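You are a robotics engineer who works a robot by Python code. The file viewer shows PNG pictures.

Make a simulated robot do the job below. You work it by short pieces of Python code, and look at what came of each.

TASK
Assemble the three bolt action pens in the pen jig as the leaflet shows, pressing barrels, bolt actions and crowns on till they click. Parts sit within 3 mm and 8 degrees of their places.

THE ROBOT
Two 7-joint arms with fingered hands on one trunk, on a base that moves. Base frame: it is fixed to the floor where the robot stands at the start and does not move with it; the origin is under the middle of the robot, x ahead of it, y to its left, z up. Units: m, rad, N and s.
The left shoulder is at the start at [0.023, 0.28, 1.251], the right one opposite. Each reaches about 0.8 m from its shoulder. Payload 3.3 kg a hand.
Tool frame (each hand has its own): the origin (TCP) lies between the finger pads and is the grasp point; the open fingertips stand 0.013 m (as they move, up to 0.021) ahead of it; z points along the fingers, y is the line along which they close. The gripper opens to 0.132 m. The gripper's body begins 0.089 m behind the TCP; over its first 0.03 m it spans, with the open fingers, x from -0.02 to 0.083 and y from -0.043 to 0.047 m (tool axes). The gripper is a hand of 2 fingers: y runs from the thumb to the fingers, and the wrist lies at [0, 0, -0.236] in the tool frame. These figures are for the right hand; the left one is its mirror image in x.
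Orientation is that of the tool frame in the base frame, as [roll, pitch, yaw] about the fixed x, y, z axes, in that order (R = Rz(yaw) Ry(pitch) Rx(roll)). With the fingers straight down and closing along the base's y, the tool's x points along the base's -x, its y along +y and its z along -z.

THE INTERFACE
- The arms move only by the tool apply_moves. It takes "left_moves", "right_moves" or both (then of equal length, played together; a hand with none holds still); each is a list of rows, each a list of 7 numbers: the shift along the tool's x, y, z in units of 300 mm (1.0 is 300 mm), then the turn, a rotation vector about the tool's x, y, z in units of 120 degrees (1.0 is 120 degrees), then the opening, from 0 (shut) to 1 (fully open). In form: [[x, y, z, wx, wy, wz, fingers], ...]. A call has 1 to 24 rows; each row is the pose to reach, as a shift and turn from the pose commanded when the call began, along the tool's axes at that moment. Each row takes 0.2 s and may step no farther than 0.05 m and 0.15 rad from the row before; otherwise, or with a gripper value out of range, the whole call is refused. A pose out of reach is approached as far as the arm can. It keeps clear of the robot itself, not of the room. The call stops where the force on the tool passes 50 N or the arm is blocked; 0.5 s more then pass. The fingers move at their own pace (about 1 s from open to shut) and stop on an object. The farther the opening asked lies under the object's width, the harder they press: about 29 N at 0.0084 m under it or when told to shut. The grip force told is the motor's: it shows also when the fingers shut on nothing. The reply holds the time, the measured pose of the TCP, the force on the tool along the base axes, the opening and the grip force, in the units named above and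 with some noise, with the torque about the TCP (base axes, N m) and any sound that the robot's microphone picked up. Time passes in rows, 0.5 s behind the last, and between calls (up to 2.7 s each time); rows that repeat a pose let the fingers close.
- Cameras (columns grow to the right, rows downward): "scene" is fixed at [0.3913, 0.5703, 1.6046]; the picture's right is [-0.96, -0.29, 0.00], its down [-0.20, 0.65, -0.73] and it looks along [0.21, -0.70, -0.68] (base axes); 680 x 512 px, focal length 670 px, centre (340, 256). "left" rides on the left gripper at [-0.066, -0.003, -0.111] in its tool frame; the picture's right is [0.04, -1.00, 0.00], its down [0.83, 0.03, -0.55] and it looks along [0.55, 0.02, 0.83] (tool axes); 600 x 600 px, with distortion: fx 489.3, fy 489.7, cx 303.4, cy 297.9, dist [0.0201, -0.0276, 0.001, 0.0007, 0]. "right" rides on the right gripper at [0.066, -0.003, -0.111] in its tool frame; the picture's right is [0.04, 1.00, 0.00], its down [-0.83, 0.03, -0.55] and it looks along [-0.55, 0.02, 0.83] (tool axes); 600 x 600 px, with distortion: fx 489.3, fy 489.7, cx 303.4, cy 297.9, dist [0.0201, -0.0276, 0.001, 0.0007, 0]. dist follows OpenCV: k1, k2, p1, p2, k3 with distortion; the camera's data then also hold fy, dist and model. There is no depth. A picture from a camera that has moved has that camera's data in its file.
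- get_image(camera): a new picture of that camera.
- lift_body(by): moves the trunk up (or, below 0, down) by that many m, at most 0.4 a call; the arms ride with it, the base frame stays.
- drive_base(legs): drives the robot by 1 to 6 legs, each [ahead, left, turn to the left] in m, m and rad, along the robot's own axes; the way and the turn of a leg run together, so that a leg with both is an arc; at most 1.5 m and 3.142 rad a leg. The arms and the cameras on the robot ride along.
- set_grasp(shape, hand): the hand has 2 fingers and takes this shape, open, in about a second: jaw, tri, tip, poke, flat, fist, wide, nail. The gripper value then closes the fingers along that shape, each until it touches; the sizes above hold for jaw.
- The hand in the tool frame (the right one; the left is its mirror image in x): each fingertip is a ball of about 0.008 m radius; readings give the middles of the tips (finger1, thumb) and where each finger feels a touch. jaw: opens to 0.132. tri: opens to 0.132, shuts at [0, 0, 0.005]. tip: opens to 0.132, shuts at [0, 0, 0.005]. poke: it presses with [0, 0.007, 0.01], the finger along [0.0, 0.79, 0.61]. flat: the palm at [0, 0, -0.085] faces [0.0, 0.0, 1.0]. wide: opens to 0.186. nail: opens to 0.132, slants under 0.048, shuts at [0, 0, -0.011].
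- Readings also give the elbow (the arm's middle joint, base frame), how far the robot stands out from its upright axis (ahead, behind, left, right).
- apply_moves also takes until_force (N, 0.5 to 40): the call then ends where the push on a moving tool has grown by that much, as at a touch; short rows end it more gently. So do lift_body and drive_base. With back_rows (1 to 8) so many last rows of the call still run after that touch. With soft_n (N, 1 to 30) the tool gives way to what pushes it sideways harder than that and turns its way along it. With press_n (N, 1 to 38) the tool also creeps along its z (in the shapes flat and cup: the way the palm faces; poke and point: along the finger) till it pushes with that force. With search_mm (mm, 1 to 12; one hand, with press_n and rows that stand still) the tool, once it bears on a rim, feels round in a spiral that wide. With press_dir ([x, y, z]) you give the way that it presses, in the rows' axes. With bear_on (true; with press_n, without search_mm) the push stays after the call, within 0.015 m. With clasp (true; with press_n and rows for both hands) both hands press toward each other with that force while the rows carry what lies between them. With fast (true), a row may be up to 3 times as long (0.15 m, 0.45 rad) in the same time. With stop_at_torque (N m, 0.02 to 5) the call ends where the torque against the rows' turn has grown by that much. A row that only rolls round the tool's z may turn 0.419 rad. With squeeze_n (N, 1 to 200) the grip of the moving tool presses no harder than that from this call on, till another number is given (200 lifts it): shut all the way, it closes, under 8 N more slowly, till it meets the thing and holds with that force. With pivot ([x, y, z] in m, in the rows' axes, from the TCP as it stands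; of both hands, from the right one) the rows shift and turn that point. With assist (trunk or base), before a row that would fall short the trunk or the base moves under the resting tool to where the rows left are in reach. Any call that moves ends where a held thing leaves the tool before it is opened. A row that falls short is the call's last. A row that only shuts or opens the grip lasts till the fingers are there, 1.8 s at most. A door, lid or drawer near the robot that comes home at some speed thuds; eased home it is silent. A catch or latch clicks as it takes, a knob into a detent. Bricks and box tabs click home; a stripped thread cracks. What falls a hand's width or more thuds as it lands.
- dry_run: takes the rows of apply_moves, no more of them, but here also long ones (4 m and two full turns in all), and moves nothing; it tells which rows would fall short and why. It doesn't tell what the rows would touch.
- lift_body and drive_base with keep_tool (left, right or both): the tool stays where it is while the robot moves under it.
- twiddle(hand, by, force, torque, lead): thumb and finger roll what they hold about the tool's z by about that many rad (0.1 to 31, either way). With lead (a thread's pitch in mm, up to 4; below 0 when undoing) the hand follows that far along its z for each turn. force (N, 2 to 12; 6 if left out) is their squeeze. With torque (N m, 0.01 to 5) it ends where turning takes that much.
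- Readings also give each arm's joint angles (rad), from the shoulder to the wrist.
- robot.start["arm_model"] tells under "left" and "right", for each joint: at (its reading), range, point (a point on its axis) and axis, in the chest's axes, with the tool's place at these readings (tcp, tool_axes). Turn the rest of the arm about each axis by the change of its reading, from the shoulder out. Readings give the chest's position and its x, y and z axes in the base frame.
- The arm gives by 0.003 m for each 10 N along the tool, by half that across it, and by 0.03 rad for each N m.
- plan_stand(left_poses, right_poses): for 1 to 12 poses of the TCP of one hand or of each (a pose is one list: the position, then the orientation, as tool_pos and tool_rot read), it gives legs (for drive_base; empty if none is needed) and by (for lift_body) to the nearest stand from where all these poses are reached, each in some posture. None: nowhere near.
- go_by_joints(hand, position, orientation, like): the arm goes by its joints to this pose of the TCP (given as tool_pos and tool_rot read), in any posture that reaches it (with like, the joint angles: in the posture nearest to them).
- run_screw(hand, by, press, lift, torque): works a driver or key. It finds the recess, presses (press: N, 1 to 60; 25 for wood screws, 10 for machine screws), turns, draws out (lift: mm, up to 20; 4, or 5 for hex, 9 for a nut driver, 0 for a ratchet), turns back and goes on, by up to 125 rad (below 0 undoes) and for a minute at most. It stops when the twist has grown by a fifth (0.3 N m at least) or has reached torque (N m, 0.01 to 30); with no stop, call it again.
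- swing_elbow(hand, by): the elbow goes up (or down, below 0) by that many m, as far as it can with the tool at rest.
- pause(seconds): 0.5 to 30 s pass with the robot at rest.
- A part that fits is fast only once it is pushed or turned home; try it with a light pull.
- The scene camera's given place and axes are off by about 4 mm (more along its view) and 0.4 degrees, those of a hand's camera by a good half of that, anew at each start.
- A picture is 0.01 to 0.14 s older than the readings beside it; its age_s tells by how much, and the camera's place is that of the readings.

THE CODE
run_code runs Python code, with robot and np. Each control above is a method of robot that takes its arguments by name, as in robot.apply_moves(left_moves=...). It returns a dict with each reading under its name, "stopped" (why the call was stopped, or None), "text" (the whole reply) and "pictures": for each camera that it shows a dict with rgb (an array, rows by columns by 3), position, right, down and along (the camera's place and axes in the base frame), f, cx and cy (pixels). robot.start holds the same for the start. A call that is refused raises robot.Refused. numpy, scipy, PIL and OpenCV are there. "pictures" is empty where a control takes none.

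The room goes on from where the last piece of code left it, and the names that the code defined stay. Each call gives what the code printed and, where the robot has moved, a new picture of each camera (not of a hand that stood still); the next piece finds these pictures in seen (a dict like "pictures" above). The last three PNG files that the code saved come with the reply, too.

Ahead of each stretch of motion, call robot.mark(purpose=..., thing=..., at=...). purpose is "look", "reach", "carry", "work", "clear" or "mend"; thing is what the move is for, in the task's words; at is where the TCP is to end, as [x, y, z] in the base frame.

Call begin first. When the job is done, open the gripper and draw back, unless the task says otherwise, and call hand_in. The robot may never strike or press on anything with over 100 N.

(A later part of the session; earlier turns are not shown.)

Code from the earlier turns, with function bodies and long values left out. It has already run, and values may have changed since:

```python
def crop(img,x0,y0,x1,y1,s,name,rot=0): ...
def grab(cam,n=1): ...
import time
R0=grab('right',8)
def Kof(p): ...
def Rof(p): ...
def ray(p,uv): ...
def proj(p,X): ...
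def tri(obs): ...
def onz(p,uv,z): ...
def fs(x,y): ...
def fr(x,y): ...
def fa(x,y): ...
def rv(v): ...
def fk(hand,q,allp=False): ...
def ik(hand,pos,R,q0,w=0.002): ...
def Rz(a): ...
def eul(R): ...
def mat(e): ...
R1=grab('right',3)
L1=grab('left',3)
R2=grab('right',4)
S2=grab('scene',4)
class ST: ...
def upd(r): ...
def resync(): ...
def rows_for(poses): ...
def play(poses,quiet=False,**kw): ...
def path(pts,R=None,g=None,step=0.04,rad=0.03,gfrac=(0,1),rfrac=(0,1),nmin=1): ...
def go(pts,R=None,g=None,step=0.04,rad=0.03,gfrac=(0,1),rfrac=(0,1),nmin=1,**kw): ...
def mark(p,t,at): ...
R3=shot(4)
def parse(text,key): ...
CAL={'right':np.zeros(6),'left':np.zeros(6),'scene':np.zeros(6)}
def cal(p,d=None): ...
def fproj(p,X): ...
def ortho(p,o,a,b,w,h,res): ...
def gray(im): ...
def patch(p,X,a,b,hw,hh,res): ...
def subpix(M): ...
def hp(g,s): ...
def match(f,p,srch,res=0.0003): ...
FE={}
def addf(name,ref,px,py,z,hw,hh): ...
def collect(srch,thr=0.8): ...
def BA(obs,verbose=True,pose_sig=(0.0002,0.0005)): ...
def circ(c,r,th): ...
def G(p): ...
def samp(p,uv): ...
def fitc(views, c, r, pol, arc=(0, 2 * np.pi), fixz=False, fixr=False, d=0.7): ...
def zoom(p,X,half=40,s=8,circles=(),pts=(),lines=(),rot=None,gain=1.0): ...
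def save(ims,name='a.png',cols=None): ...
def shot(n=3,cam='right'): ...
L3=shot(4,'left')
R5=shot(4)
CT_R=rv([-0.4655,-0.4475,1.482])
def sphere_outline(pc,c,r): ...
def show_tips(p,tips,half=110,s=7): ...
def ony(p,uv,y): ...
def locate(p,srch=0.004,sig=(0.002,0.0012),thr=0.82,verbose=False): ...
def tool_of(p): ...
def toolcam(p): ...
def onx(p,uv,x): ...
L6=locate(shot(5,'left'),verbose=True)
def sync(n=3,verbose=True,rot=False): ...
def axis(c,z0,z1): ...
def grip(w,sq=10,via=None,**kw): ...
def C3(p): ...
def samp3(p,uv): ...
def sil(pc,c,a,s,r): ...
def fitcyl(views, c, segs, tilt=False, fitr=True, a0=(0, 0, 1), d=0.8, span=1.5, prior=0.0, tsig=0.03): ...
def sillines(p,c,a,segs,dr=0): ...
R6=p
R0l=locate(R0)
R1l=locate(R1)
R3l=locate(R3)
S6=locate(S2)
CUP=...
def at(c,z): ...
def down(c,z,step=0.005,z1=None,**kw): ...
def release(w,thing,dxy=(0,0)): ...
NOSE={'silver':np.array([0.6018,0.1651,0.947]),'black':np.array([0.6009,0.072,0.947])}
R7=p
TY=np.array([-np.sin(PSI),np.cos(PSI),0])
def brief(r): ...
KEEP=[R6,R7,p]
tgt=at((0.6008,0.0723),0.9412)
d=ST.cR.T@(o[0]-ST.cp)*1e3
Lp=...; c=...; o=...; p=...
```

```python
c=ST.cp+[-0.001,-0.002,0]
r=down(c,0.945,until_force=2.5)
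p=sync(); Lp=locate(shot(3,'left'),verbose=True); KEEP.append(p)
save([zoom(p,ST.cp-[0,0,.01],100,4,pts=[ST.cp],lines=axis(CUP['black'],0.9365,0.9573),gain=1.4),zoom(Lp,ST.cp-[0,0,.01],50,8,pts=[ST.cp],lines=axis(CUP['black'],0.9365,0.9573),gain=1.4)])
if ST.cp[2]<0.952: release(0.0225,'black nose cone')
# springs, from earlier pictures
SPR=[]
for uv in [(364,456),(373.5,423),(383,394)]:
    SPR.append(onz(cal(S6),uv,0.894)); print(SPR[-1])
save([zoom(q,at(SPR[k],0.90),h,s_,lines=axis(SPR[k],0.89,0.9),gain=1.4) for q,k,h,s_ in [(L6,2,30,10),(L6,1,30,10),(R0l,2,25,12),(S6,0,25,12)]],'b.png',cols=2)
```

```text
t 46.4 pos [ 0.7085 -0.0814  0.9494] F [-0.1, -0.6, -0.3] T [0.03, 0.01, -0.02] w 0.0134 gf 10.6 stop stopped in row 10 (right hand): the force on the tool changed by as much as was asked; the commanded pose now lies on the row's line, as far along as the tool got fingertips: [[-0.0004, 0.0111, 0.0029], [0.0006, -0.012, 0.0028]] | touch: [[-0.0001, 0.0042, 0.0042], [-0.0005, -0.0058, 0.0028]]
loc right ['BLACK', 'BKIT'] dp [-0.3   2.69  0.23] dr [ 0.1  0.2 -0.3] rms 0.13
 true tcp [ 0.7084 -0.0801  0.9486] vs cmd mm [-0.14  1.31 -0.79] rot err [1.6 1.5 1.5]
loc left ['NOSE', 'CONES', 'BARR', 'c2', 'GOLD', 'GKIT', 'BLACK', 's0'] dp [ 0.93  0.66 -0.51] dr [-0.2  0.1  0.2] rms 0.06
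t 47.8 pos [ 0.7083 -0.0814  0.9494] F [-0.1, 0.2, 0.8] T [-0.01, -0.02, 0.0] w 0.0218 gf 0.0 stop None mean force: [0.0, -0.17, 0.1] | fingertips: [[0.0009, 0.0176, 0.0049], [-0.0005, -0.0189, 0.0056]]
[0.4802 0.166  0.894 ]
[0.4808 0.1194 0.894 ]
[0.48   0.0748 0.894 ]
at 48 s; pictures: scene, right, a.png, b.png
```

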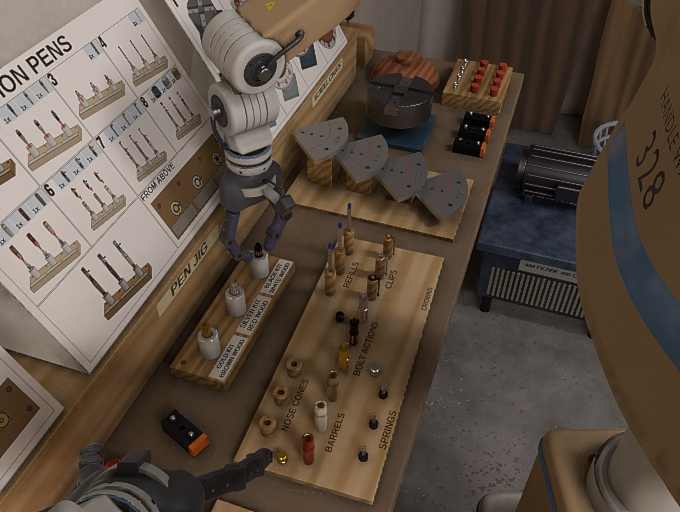

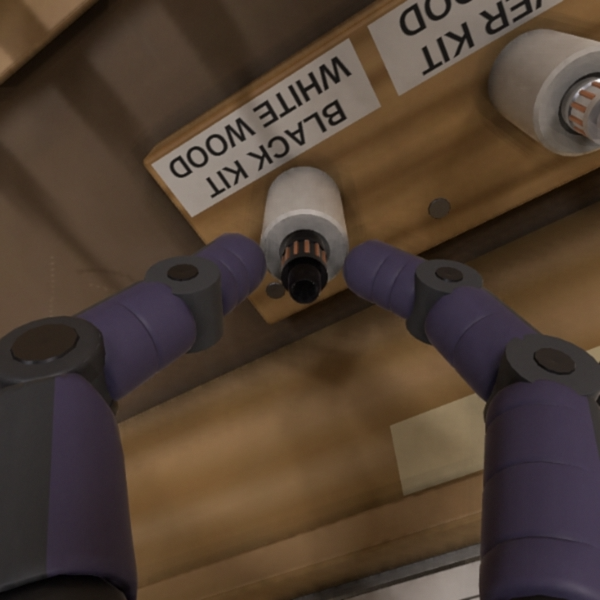

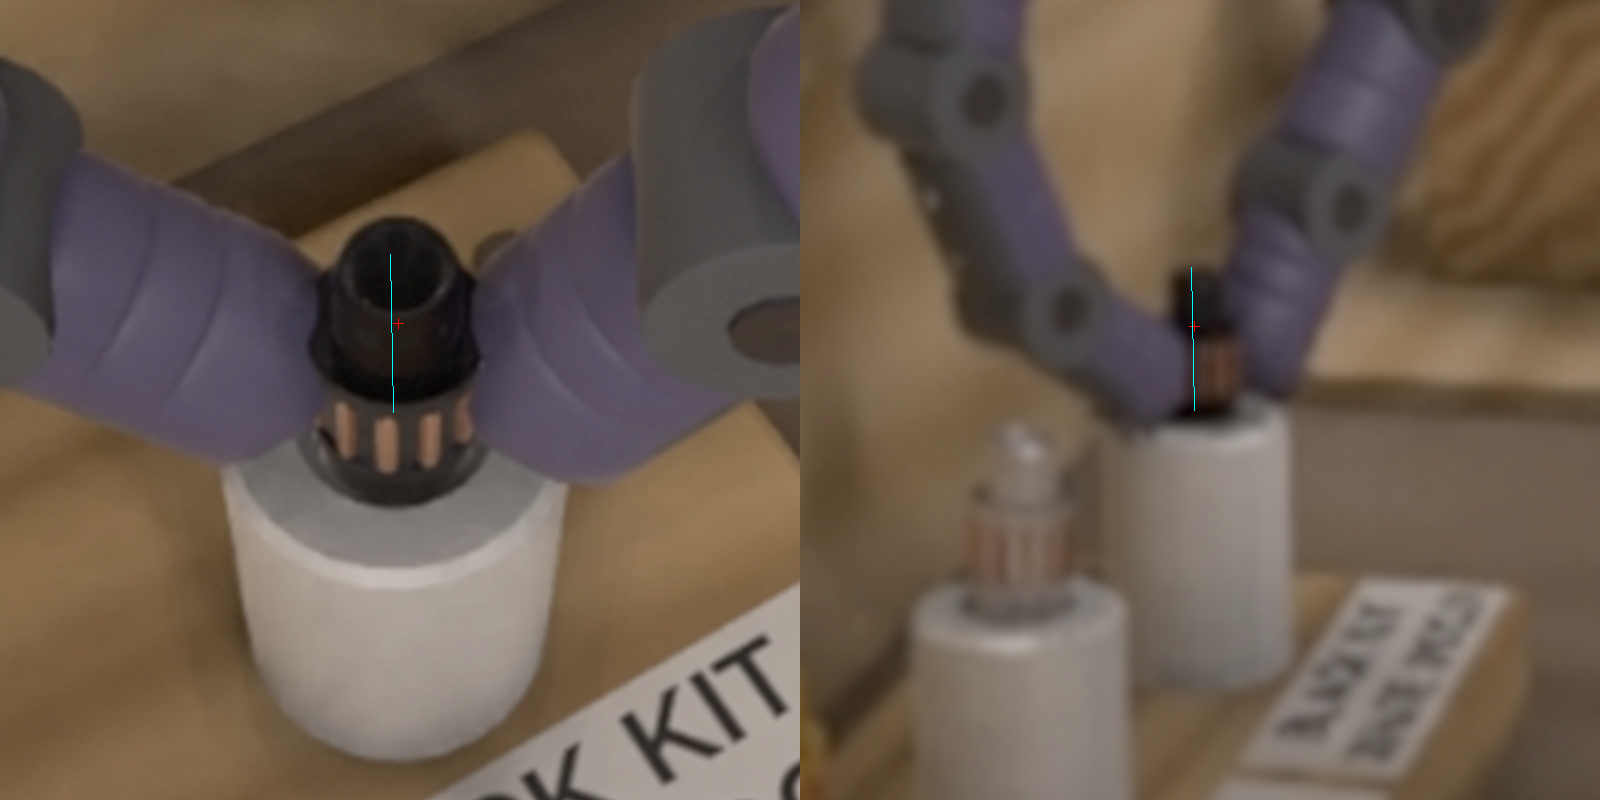

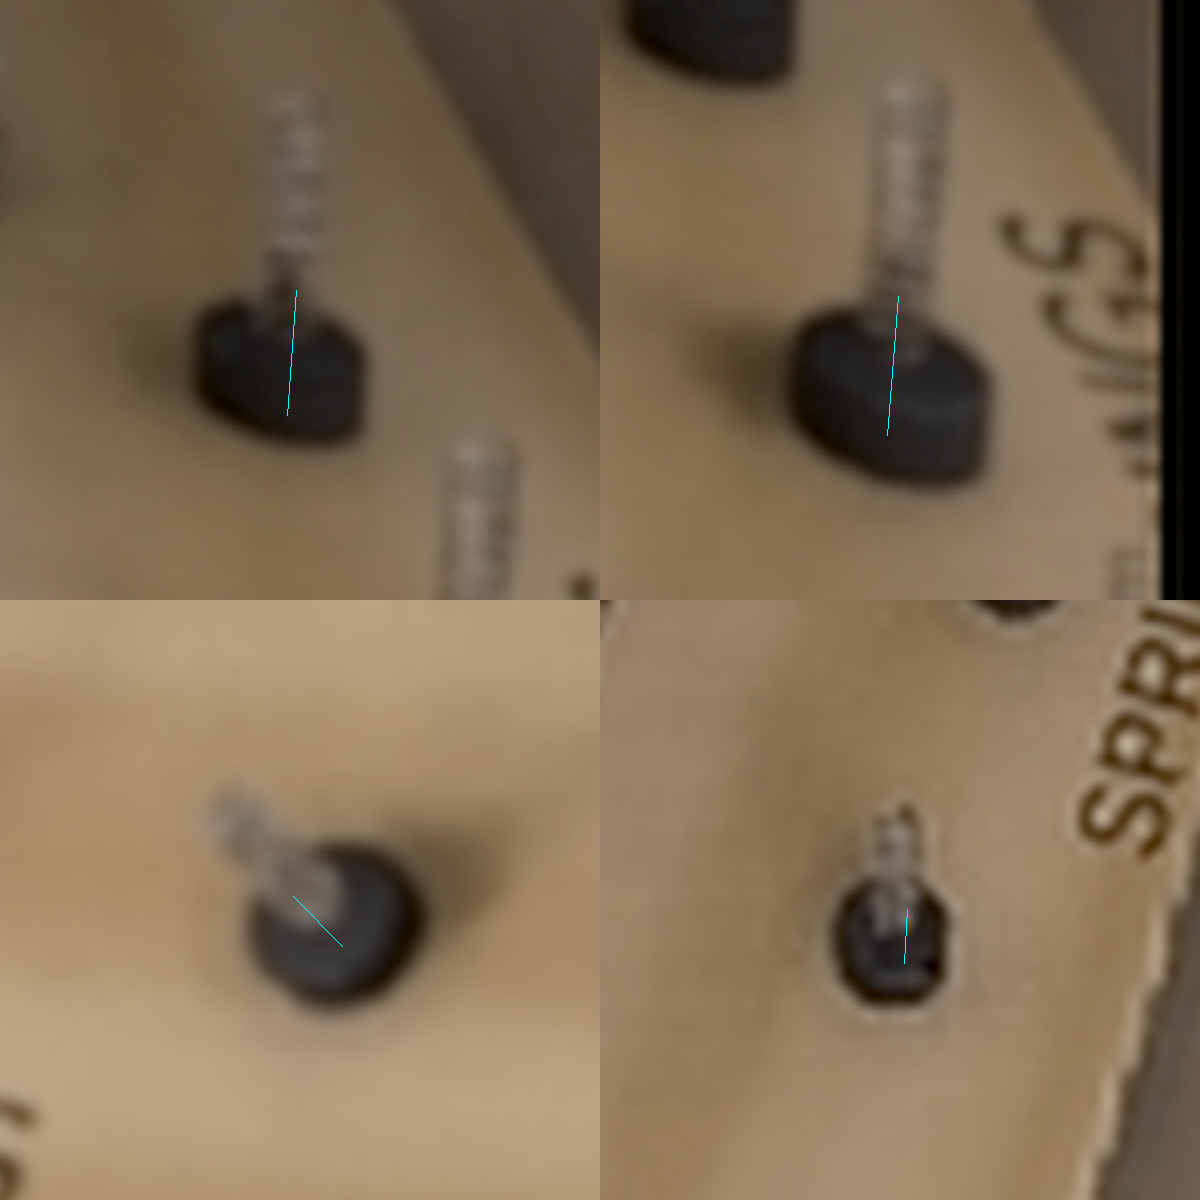

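```python
R8=locate(shot(3)); KEEP.append(R8)
# shelf label corners and leaflet points
lab=[tri([(cal(R0l),a),(cal(R1l),b)]) for a,b in [((318,453),(316,368.5)),((319,473),(316,380)),((466,462),(439,377)),((473,481),(443,389))]]
print(lab)
print(tri([(cal(R0l),(473,481)),(cal(R3l),(257,414))]),tri([(cal(R0l),(466,462)),(cal(R3l),(258,388))]))
lf=[tri([(cal(R0l),fr(*a)),(cal(S6),fa(*b))])[0] for a,b in [((625,100),(637,826)),((782,107),(714,734)),((967,116),(798,636)),((1127,123),(865,558)),((1137,291),(948,655)),((606,266),(713,958)),((1186,341),(987,662))]]
print(np.array(lf))
P_=np.array(lf); cL=P_.mean(0); nL=np.linalg.svd(P_-cL)[2][2]; print(cL,nL,(P_-cL)@nL)
aL=np.cross([0,0,1],nL); aL/=np.linalg.norm(aL); aL*=-np.sign(aL[1]); bL=np.cross(nL,aL); bL*=-np.sign(bL[2]); print(aL,bL)
oL=cL-aL*0.33-bL*0.16
ims=[ortho(cal(q),oL,aL,bL,860,440,0.0005) for q in (R0l,R1l,R3l,L6,KEEP[2],KEEP[-3])]
save(ims,cols=2)
```

```text
[(array([ 0.774, -0.087,  0.949]), [0.0004411924525983514, 0.00044119245259835444]), (array([ 0.7624, -0.0879,  0.9839]), [9.99577329148936e-06, 9.995773291441692e-06]), (array([0.7844, 0.0833, 0.9469]), [0.0008430754763322471, 0.0008430754763321635]), (array([0.7782, 0.0809, 0.9765]), [0.000483780688263697, 0.00048378068826351184])]
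(array([0.7848, 0.0835, 0.9713]), [0.00036706797923042364, 0.00036706797923068894]) (array([0.7836, 0.0822, 0.9472]), [0.00044211358590876286, 0.00044211358590873424])
[[ 0.8123 -0.0152  1.0515]
 [ 0.8108 -0.0674  1.0514]
 [ 0.8086 -0.1283  1.0512]
 [ 0.8063 -0.1805  1.0514]
 [ 0.7814 -0.1886  1.0078]
 [ 0.7876 -0.0056  1.008 ]
 [ 0.7745 -0.2072  0.9935]]
[ 0.7974 -0.1133  1.0307] [-0.8723  0.0277  0.4881] [-0.0002 -0.0004 -0.0002  0.0005  0.0007  0.0004 -0.0008]
[-0.0317 -0.9995  0.    ] [-0.4879  0.0155 -0.8728]
at 48 s; pictures: a.png
```

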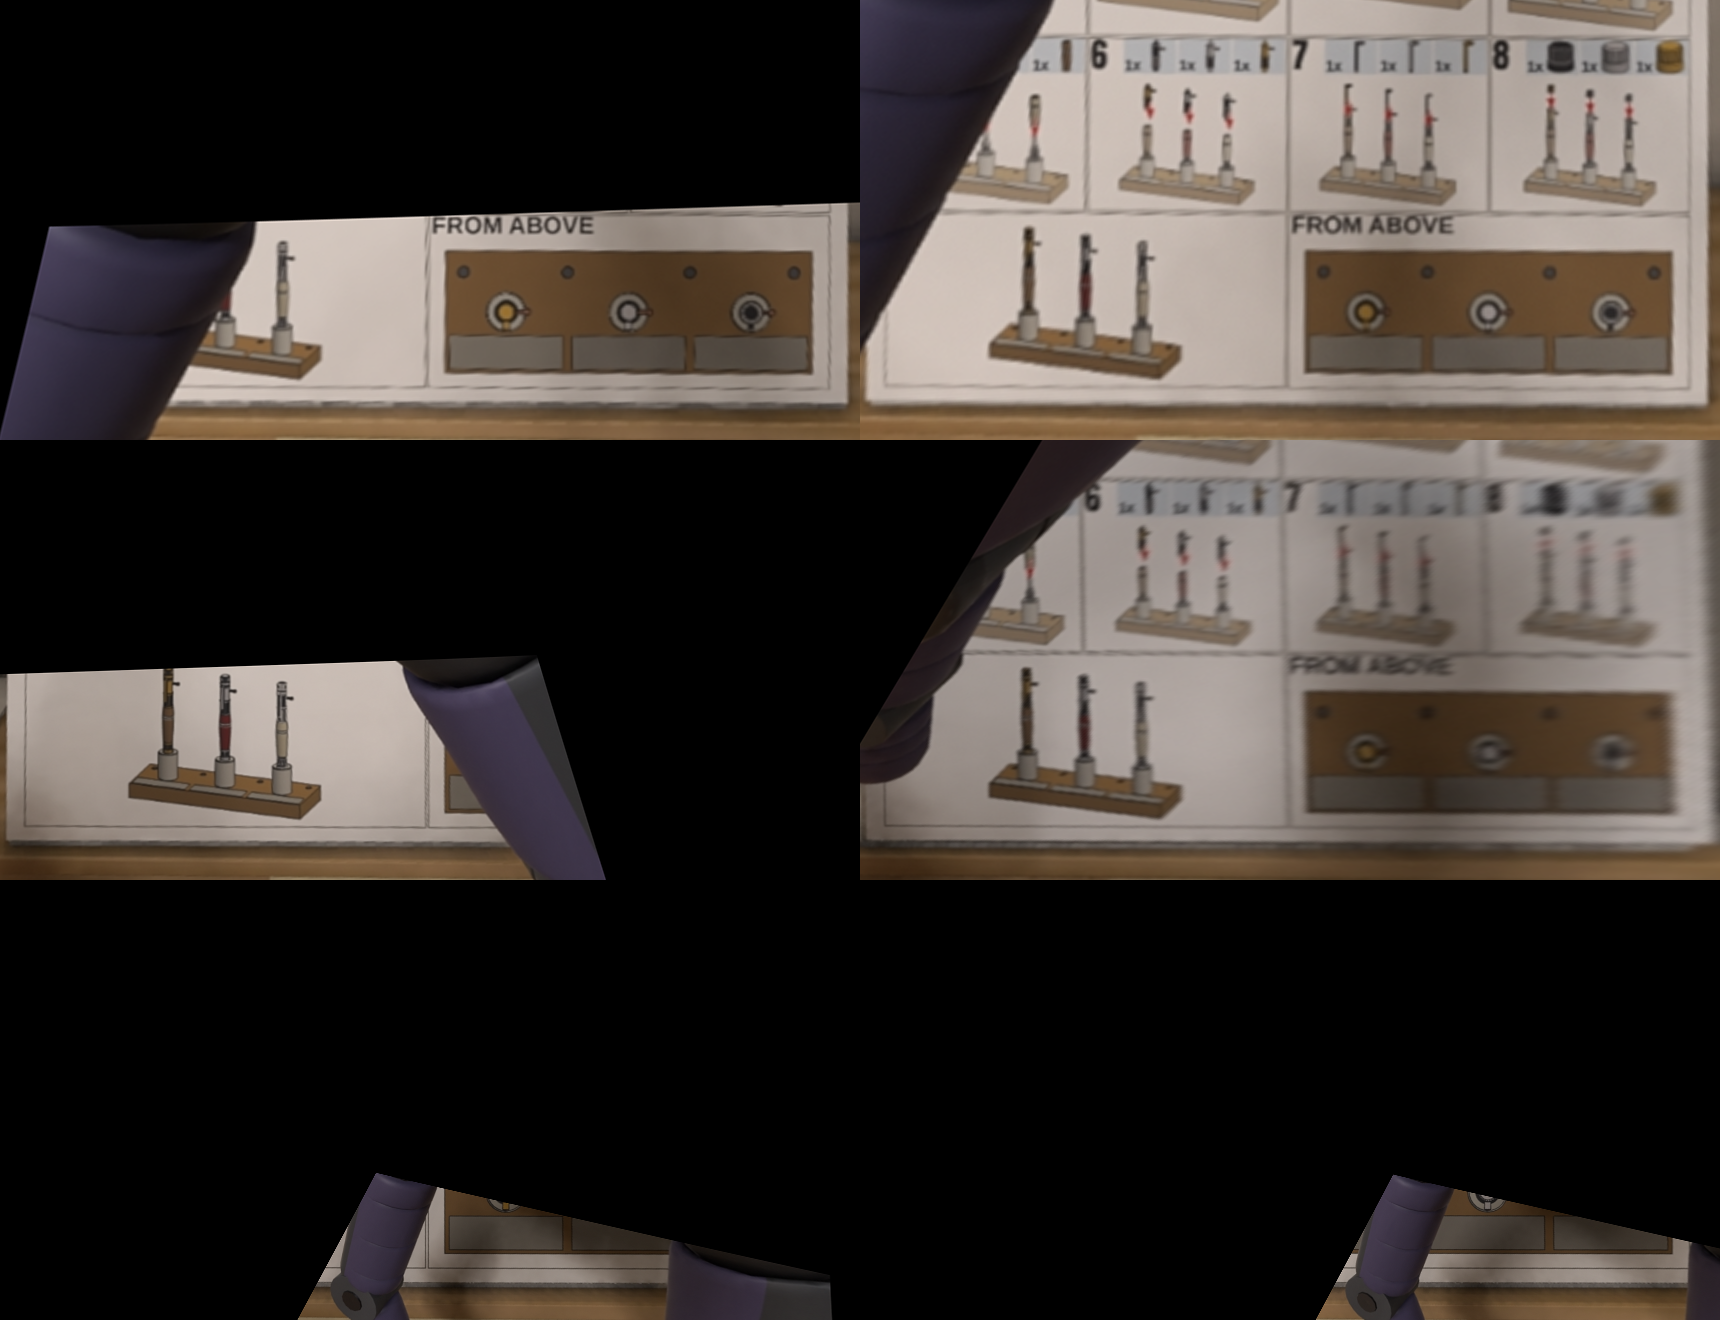

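```python
def addp(name,ref,X,a,b,hw,hh):
    FE[name]=dict(X=np.array(X,float),a=np.array(a,float),b=np.array(b,float),hw=hw,hh=hh,ref=ref,uv=fproj(cal(ref),np.array(X,float)))
LP=lambda px,py:oL+aL*px*0.0005+bL*py*0.0005
for n,ref,px,py,hw,hh in [('FROM',R0,462,226,.014,.0055),('ABOVE',R0,548,226,.022,.0055),('fa0',R0,460,266,.011,.011),('fa1',R0,567,266,.011,.011),('fa2',R0,690,266,.011,.011),('fa3',R0,798,266,.011,.011),('fg',R0,507,312,.013,.013),('fs',R0,629,312,.013,.013),('fb',R0,751,312,.013,.013),('fl0',R0,440,376,.011,.009),('fl1',R0,568,368,.009,.009),('fl2',R0,690,368,.009,.009),('fl3',R0,815,376,.011,.009),('j0',R3,150,345,.014,.014),('j1',R3,225,340,.012,.016),('j2',R3,298,358,.016,.014),('jt1',R3,225,250,.008,.012),('jt2',R3,282,257,.008,.012),('n6',R1,240,55,.008,.01),('n7',R1,440,55,.008,.01),('n8',R1,640,55,.008,.01),('p6',R1,326,178,.025,.014),('p7',R1,528,178,.025,.014),('p8',R1,730,178,.025,.014)]:
    addp(n,ref,LP(px,py),aL,bL,hw,hh)
for n,y,hw in [('PE',0.034,.014),('EN',0.012,.014),('JIG',-0.031,.021)]:
    addp(n,R3,(0.784-0.0317*(0.083-y),y,0.9595),aL,(0,0,-1),hw,0.0115)
aJ=np.array([-np.sin(np.radians(2.55)),-np.cos(np.radians(2.55)),0]); bJ=np.cross(aJ,[0,0,-1.])*-1; bJ*=-np.sign(bJ[0])
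# close-up references for the jig labels
Rb=KEEP[-3]; Rs=KEEP[2]
for n,ref in [('BLACK',Rb),('BKIT',Rb),('SILV',Rs),('SKIT',Rs),('s2',Rb),('s1',Rs)]:
    FE[n]['ref']=ref; FE[n]['uv']=fproj(cal(ref),FE[n]['X'])
for q in KEEP: q['loose']=4
VIEWS=[R0,R1,R2,R3,S2,L1,L3,R5]+KEEP+[Lp]
for q in (R0,R1,R3): q['loose']=2
R5['loose']=4
t=time.time()
ob=collect(0.003,0.85); s,e,ob=BA(ob,False,pose_sig=(0.0003,0.0005))
ob=[o for o,ee in zip(ob,e) if np.linalg.norm(ee)<0.7]; s,e,ob=BA(ob,True,pose_sig=(0.0003,0.0005))
print(time.time()-t)
for n,f in FE.items(): print(n,f['X'],[o[1] for o in ob if o[0]==n])
```

```text
right [-0.7   0.63 -1.15 -3.51 -0.21  1.28] +- [0.76 0.91 1.05 1.29 1.2  1.17]
left [-0.2  -1.36 -0.06  0.31 -0.06  0.85] +- [0.86 1.18 0.84 1.31 1.4  1.41]
scene [-2.46 -0.06  0.06 -1.57  9.49 -1.51] +- [1.69 1.53 1.2  1.55 1.83 1.32]
0 right 30 0.09 [-0.29  0.79  0.3  -0.98 -0.82  0.38]
1 right 41 0.05 [ 0.13 -0.13 -0.15  0.35  0.56 -0.2 ]
2 right 22 0.11 [ 0.34  0.32 -1.   -0.06 -0.47  0.98]
3 right 19 0.06 [-0.26 -0.48  0.06  0.28  0.15 -0.  ]
4 scene 37 0.05 [-0.01 -0.    0.   -0.01  0.05 -0.01]
5 left 3 0.02 [-0.02 -0.05 -0.    0.05 -0.02 -0.03]
6 left 21 0.06 [ 0.04  0.   -0.01 -0.05  0.04 -0.04]
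7 right 6 0.04 [ 1.16 -0.02 -0.53  0.27  0.82 -0.45]
8 right 7 0.08 [ 0.13  0.03 -0.05 -0.03 -0.53  0.09]
9 right 9 0.15 [-0.06 -0.09  0.01 -0.59  0.36  0.07]
10 right 8 0.1 [ 0.08 -0.01 -0.32 -0.41 -0.63  0.12]
11 right 5 0.05 [ 0.06 -0.05  0.01  0.13 -0.56 -0.8 ]
12 right 6 0.05 [-0.   -0.01  0.2  -0.03  0.08  0.26]
13 right 4 0.03 [-0.27 -0.   -0.02  0.03  0.39  1.69]
14 right 3 0.09 [ 0.02  0.02 -0.24  0.27  0.6  -1.89]
15 right 3 0.02 [-0.06 -0.03  0.07  0.05 -0.04  0.07]
16 left 19 0.06 [-0.02  0.    0.01  0.02 -0.02  0.09]
29.587381601333618
NOSE [0.5833 0.1445 0.8908] [1, 2, 3, 4, 6, 7, 8, 9, 16]
CONES [0.5825 0.0977 0.8907] [0, 1, 2, 3, 4, 6, 7, 8, 9, 12, 16]
BARR [0.5234 0.1566 0.8909] [1, 4, 6, 16]
ELS [0.5235 0.1263 0.8909] [0, 1, 4, 9]
BOLT [0.5215 0.0367 0.8906] [0, 1, 4]
ACTIONS [ 0.5215 -0.0151  0.8905] [0, 1, 4]
REFILLS [ 0.5799 -0.1253  0.8902] [0, 1, 4, 5]
CLIPS [ 0.5198 -0.134   0.8903] [0, 1, 4, 5]
CROWNS [ 0.4606 -0.1099  0.8904] [0, 1, 4, 5]
RINGS [0.4634 0.1123 0.8909] [0, 1, 4]
c1 [0.6268 0.2124 0.8894] [2, 3, 4, 7, 9]
c2 [ 0.6219 -0.2063  0.8898] [0, 1, 6, 16]
GOLD [0.6895 0.094  0.9006] [0, 1, 2, 3, 4, 6, 7, 8, 9, 16]
GKIT [0.6879 0.0632 0.9005] [0, 1, 2, 3, 4, 6, 8, 9, 16]
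SILV [0.6863 0.017  0.9005] [2, 3, 8, 9, 10, 11, 12]
SKIT [ 0.6847 -0.0178  0.9004] [0, 2, 3, 10, 11, 12]
BLACK [ 0.6818 -0.0601  0.9004] [2, 10, 11, 12, 13, 14, 15]
BKIT [ 0.681  -0.097   0.9003] [0, 2, 10, 13, 14, 15]
s0 [0.7428 0.1064 0.9005] [2, 3, 4, 6, 7, 8, 9, 10, 16]
s1 [0.7398 0.0361 0.9004] [0, 1, 2, 3, 4, 7, 8, 9, 10, 11, 12]
s2 [ 0.7367 -0.0464  0.8999] [0, 1, 2, 3, 12, 13, 14, 15]
s3 [ 0.7338 -0.1093  0.9004] [0, 1, 2]
FROM [ 0.8234 -0.015   1.0717] []
ABOVE [ 0.8231 -0.0589  1.0727] [0, 4]
fa0 [ 0.8145 -0.0146  1.0554] [0, 1, 4, 6, 16]
fa1 [ 0.8128 -0.0681  1.0554] [0, 1, 4, 6, 16]
fa2 [ 0.8109 -0.1294  1.0553] [0, 1, 4, 6, 16]
fa3 [ 0.8092 -0.1834  1.0552] [0, 1, 4, 6, 16]
fg [ 0.8024 -0.0378  1.0355] [0, 1, 4]
fs [ 0.8003 -0.0987  1.0355] [0, 1, 4]
fb [ 0.7984 -0.1596  1.0355] [0, 1, 4]
fl0 [ 0.7876 -0.004   1.0079] [0, 1, 2, 3, 4, 6, 16]
fl1 [ 0.7875 -0.0676  1.0112] [0, 1, 2, 4, 6, 10, 16]
fl2 [ 0.7855 -0.1285  1.0113] [0, 1, 4, 6, 13, 16]
fl3 [ 0.7813 -0.1909  1.0078] [0, 1, 6]
j0 [0.7993 0.1415 1.0195] [1, 2, 3, 4, 6, 16]
j1 [0.7994 0.104  1.0217] [1, 2, 3, 4, 6, 16]
j2 [0.7936 0.0676 1.0139] [0, 1, 2, 3, 4, 6, 16]
jt1 [0.8218 0.1032 1.0607] [1, 2, 3, 4, 6, 16]
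jt2 [0.819  0.0748 1.0577] [0, 1, 2, 3, 4, 6, 16]
n6 [0.8704 0.0958 1.1455] [1, 2, 4]
n7 [ 0.8669 -0.0046  1.1455] [1, 4]
n8 [ 0.8636 -0.1048  1.1456] [1, 4]
p6 [0.8382 0.0534 1.0921] [1, 2, 4]
p7 [ 0.8348 -0.0478  1.0923] [1, 4, 6]
p8 [ 0.8314 -0.1489  1.0922] [1, 4]
PE [0.7786 0.0347 0.9628] [1, 3]
EN [0.7774 0.0132 0.9633] [1, 3]
JIG [ 0.7754 -0.0287  0.9639] [1, 3, 10, 11]
at 48 s; pictures: none, as the robot has not moved
```

```python
for n in ('PE','EN','FROM'): FE.pop(n)
CTR=CT_R@rv(CAL['right'][3:])
p=sync()
SPR=[np.array([0.4817,0.1655,0.917]),np.array([0.4813,0.1195,0.917]),np.array([0.481,0.0735,0.917])]
c=SPR[2]
ps=path([at(ST.cp,1.01),at(c,1.0),at(c,0.936)],g=0.013/0.132,gfrac=(0.3,0.7),rad=0.03,nmin=12)
print(robot.dry_run(right_moves=rows_for(ps))['text'])
mark('reach','spring',at(c,0.917))
play(ps)
p=sync(4); Lp=locate(shot(4,'left'),verbose=True); KEEP.append(p)
save([zoom(p,at(c,0.91),50,8,lines=axis(c,0.896,0.917),gain=1.4),zoom(Lp,at(c,0.915),40,10,lines=axis(c,0.896,0.917),gain=1.4)])
```

```text
loc right ['BLACK', 'BKIT', 's2'] dp [-0.16  2.53  0.44] dr [ 0.2  0.5 -1. ] rms 0.16
 true tcp [ 0.7084 -0.0804  0.949 ] vs cmd mm [ 0.06 -0.28  0.39] rot err [1.3 2.1 2.5]
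every row is in reach
right fingertips at the last pose, as now bent (base frame): [[0.489, 0.086, 0.932], [0.468, 0.055, 0.932]]
t 51.4 pos [0.4796 0.0707 0.9374] F [0.6, -0.3, -0.6] T [0.0, -0.01, -0.03] w 0.0121 gf 0.1 stop None fingertips: [[-0.0001, 0.0152, 0.0043], [-0.0001, -0.0151, 0.005]]
loc right ['ELS', 'BOLT', 'ACTIONS', 'RINGS', 'SILV', 'SKIT'] dp [-0.38  2.18 -0.6 ] dr [ 0.3  0.4 -0.5] rms 0.08
 true tcp [0.4796 0.0707 0.9381] vs cmd mm [-1.43 -2.81  2.11] rot err [-0.   2.1  1.5]
loc left ['NOSE', 'CONES', 'BARR', 'c2', 'GOLD', 'GKIT', 's0', 'fa0', 'fa1', 'fa2', 'fa3', 'fg', 'fl0', 'fl1', 'fl2', 'fl3', 'j0', 'j1', 'j2', 'jt1', 'jt2', 'n7', 'n8', 'p6', 'p7', 'p8', 'JIG'] dp [ 0.86  0.65 -0.4 ] dr [-0.1  0.2  0.5] rms 0.12
at 51 s; pictures: scene, right, a.png
```

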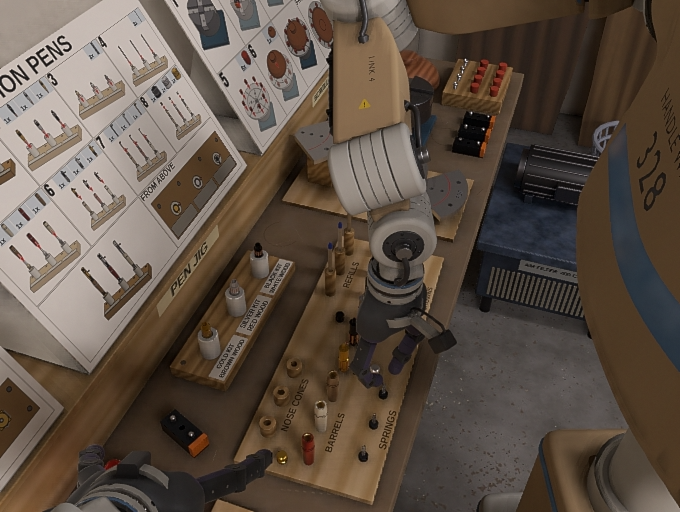

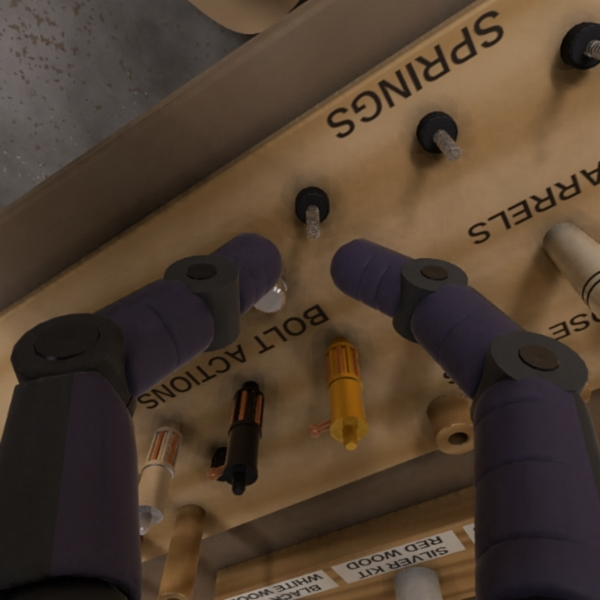

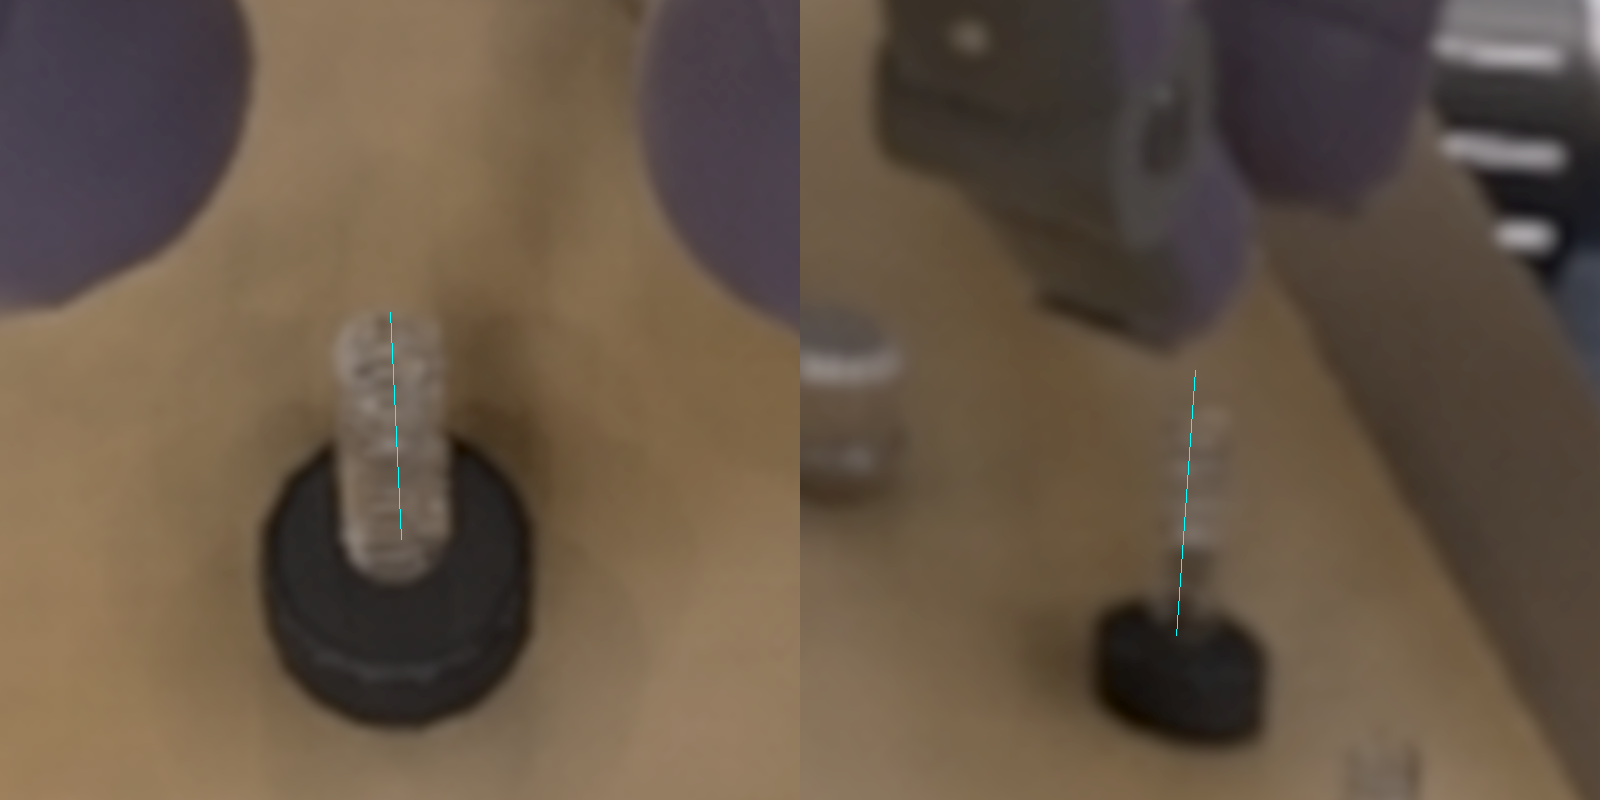

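```python
def unz(p,X,half,s,px,py):
    u=fproj(cal(p),np.array(X,float)); x0=int(round(u[0]))-half; y0=int(round(u[1]))-half
    if p['cam']!='scene': px=2*half*s-1-px; py=2*half*s-1-py
    return np.array([x0+(px-(s-1)/2)/s,y0+(py-(s-1)/2)/s])
def fitdisc(p,c):
    # black holder of a spring: near arc of its foot circle
    pc=cal(p); a=np.arctan2(*(pc['position']-c)[1::-1])
    return fitc([p],at(c,0.8908),0.006,1,arc=(a-1.7,a+1.7),fixz=True)
o=fitdisc(p,at((0.4805,0.0741),0.89)); print(o)
c=np.array([0.4805,0.0741,0.914])
go([at(c+0.0003*TY,0.928),at(c+0.0003*TY,0.915)],nmin=4)
p=sync(4); Lp=locate(shot(4,'left'))
o=fitdisc(p,c); print(o,'in tool',ST.cR.T@(at(o[0],0.911)-ST.cp)*1e3)
save([zoom(p,at(c,0.91),50,8,pts=[ST.cp-[0,0,.004]],lines=axis(c,0.896,0.914),gain=1.4),zoom(Lp,at(c,0.915),40,10,lines=axis(c,0.896,0.914),gain=1.4)])
```

```text
(array([0.4807, 0.0739, 0.8908]), np.float64(0.0058924517542589165), np.float64(4.560201168060303))
t 52.7 pos [0.4813 0.073  0.9153] F [0.0, 0.0, 0.0] T [-0.02, 0.04, -0.01] w 0.0121 gf 0.1 stop None fingertips: [[-0.0001, 0.0152, 0.0043], [-0.0001, -0.0151, 0.005]]
loc right ['ELS', 'RINGS'] dp [-0.72  3.42 -0.65] dr [ 0.1  0.1 -0. ] rms 0.01
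 true tcp [0.481  0.0749 0.9152] vs cmd mm [0.28 0.6  0.17] rot err [0.  1.9 1.7]
(array([0.4806, 0.0739, 0.8908]), np.float64(0.005881452546166888), np.float64(4.468595504760742)) in tool [-0.2646 -1.1021  4.158 ]
at 53 s; pictures: scene, right, a.png
```

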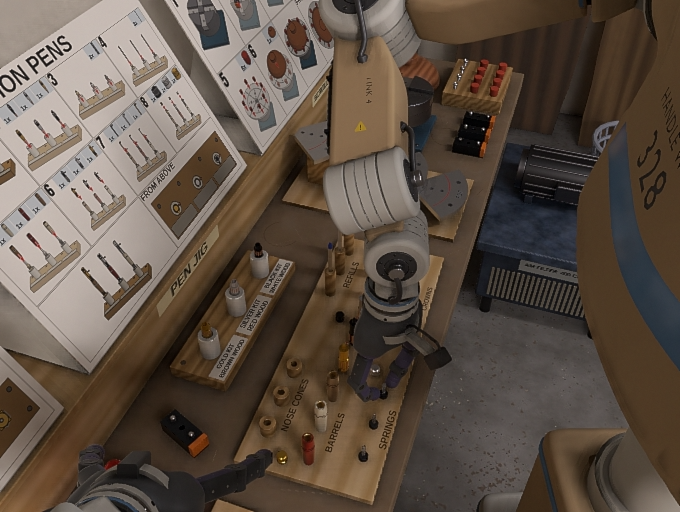

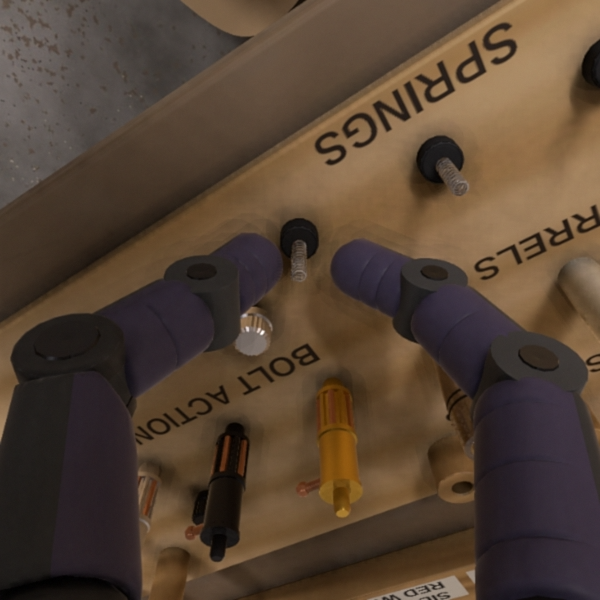

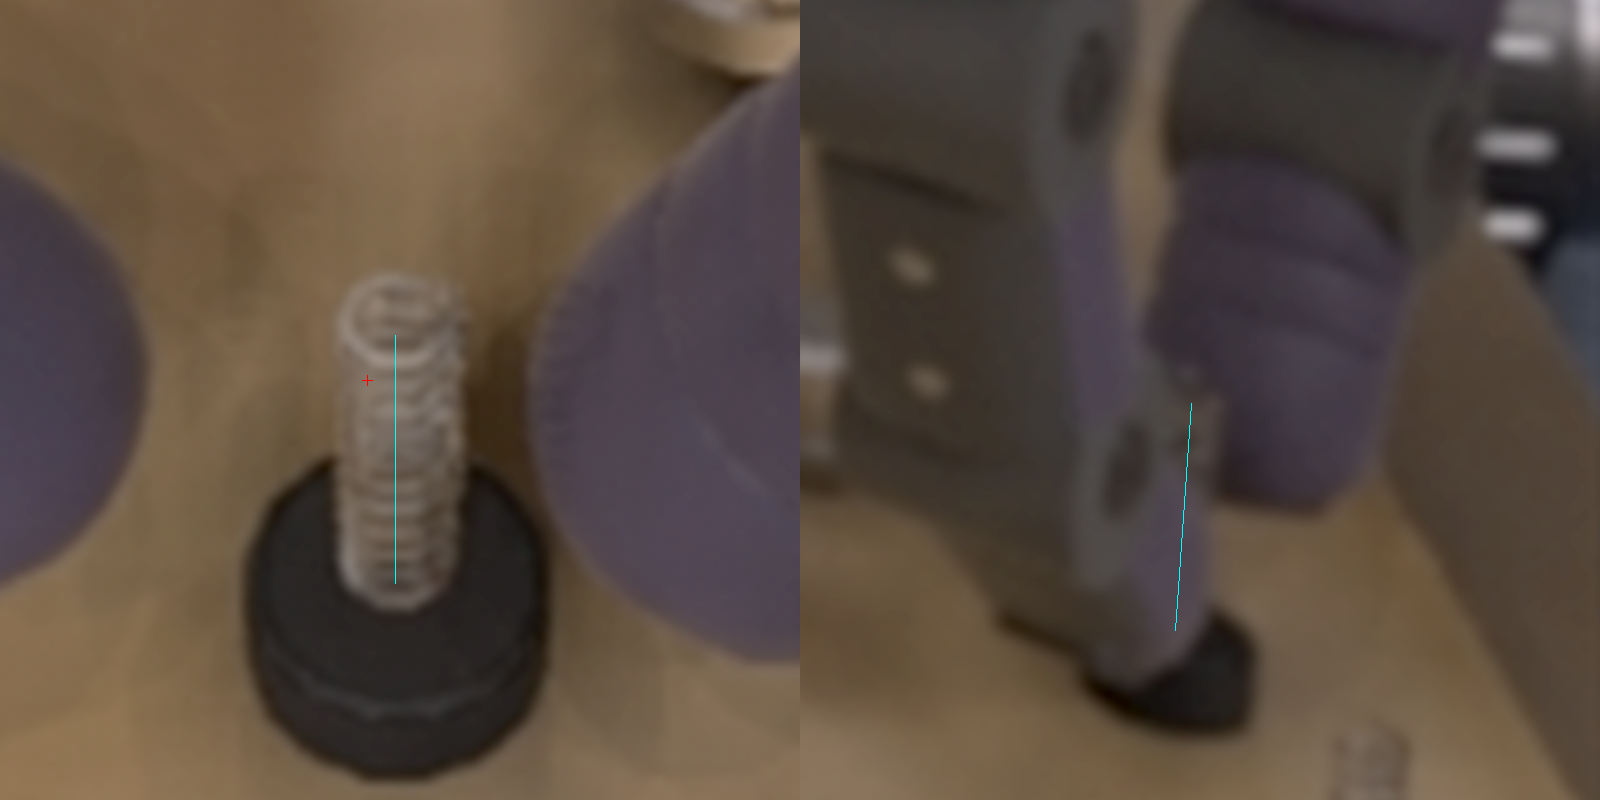

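```python
c1=ST.cp-0.0018*TY
r=play([(c1,ST.cR,ST.g),(c1,ST.cR,0.009/0.132),(c1,ST.cR,0.0)],squeeze_n=4)
p=sync(4); Lp=locate(shot(4,'left'))
save([zoom(p,at(c,0.91),50,8,pts=[ST.cp-[0,0,.004]],lines=axis(c,0.896,0.914),gain=1.4),zoom(Lp,at(c,0.915),40,10,lines=axis(c,0.896,0.914),gain=1.4)])
```

```text
t 54.1 pos [0.4796 0.0723 0.913 ] F [-0.7, -1.1, -0.6] T [0.03, 0.01, 0.02] w 0.0 gf 3.8 stop None mean force: [0.01, -0.08, 0.32] | fingertips: [[0.0002, 0.0088, 0.0053], [0.0001, -0.0059, 0.0046]] | touch: [[0.0002, 0.0025, 0.0045], [0.0007, -0.0016, 0.0051]]
loc right ['ELS', 'BOLT', 'RINGS'] dp [-0.7   1.55 -0.68] dr [0.2 0.2 0.2] rms 0.07
 true tcp [0.4797 0.0737 0.9143] vs cmd mm [-0.25  0.21 -0.9 ] rot err [-0.7  0.   1.6]
at 54 s; pictures: scene, right, a.png
```

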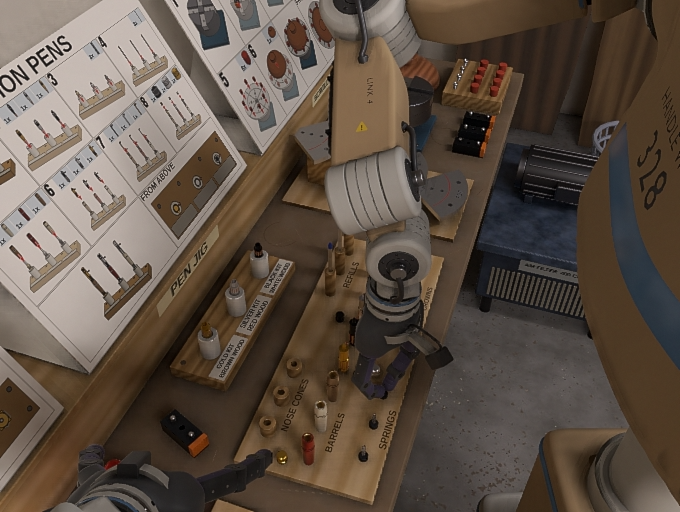

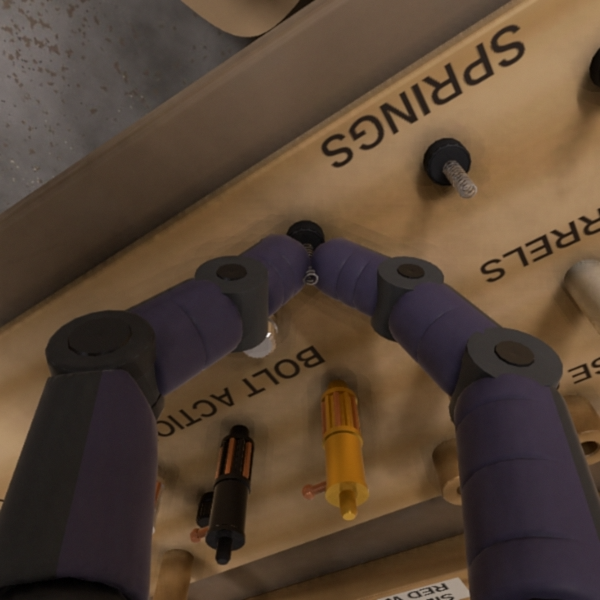

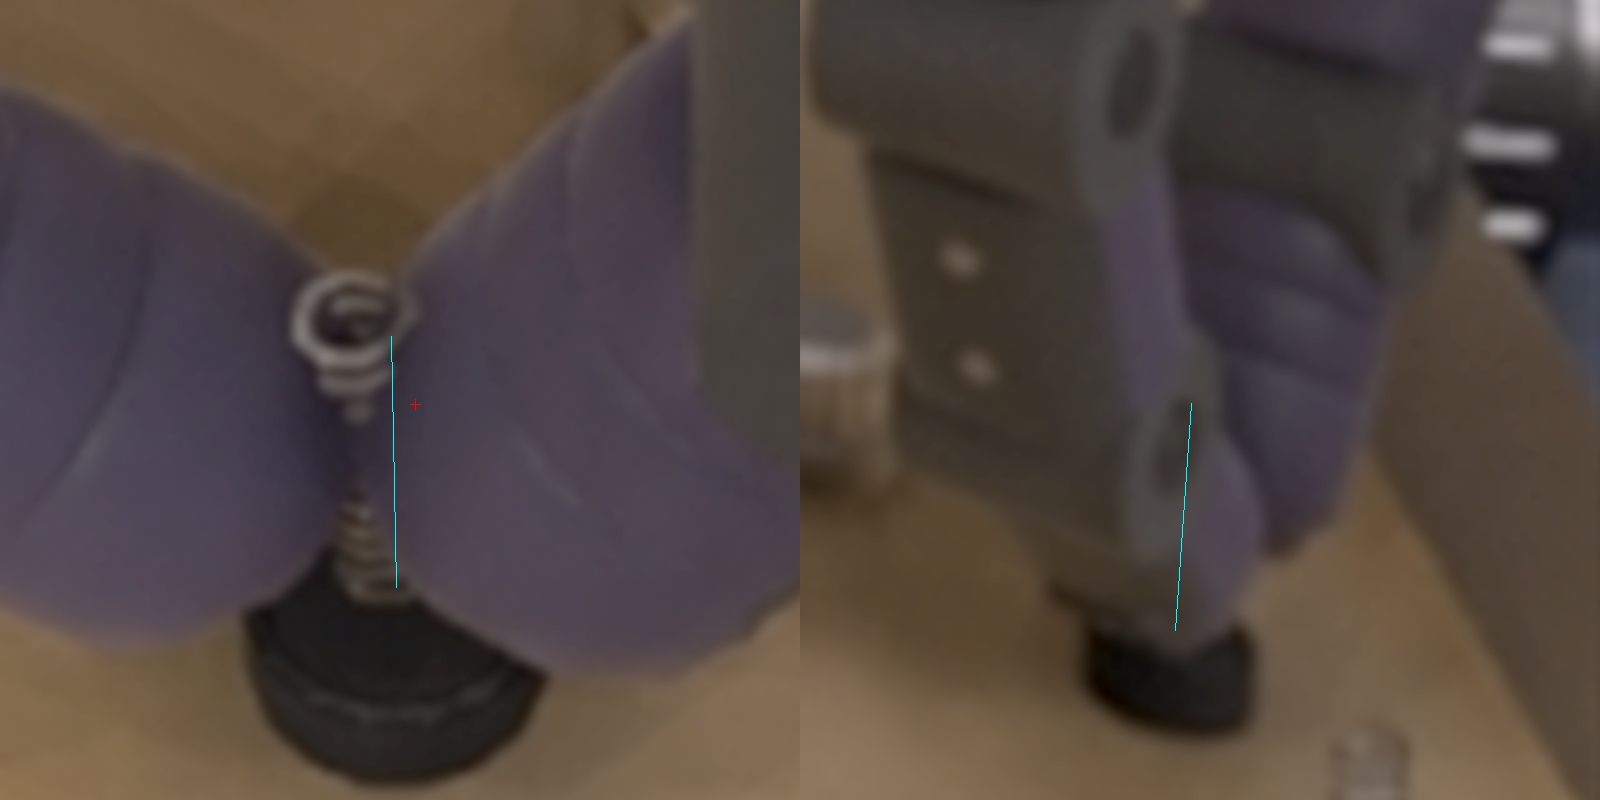

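```python
NT={'gold':np.array([0.7157,0.0814,0.9572]),'silver':np.array([0.7113,0.0,0.9572]),'black':np.array([0.7085,-0.0798,0.9572])}
c=NT['gold']-0.0012*TY+[-0.0005,0,0]
mark('carry','spring',at(c,0.969))
go([at(ST.cp,0.995),at(c,0.998),at(c,0.981)],rad=0.035,nmin=12)
p=sync(4); Lp=locate(shot(4,'left')); KEEP.append(p)
X=at(NT['gold'],0.965)
save([zoom(p,X,50,8,pts=[ST.cp-[0,0,.004]],lines=axis(NT['gold'],0.9572,0.98),gain=1.4),zoom(Lp,X,33,12,lines=axis(NT['gold'],0.9572,0.98),gain=1.4)])
```

```text
t 57.6 pos [0.7169 0.0808 0.9804] F [0.5, 0.5, -0.3] T [-0.02, 0.0, 0.03] w 0.0 gf 3.9 stop None fingertips: [[0.0, 0.0083, 0.0051], [0.0002, -0.0074, 0.004]] | touch: [[-0.0001, 0.004, 0.0047], [0.0, -0.0011, 0.0053]]
loc right ['GOLD', 'GKIT', 'SILV', 'SKIT', 's0'] dp [-1.97  1.99  1.33] dr [ 0.1 -0.4  0.3] rms 0.1
 true tcp [0.7165 0.0821 0.981 ] vs cmd mm [1.96 1.66 0.04] rot err [1.8 2.5 2.8]
at 58 s; pictures: scene, right, a.png
```

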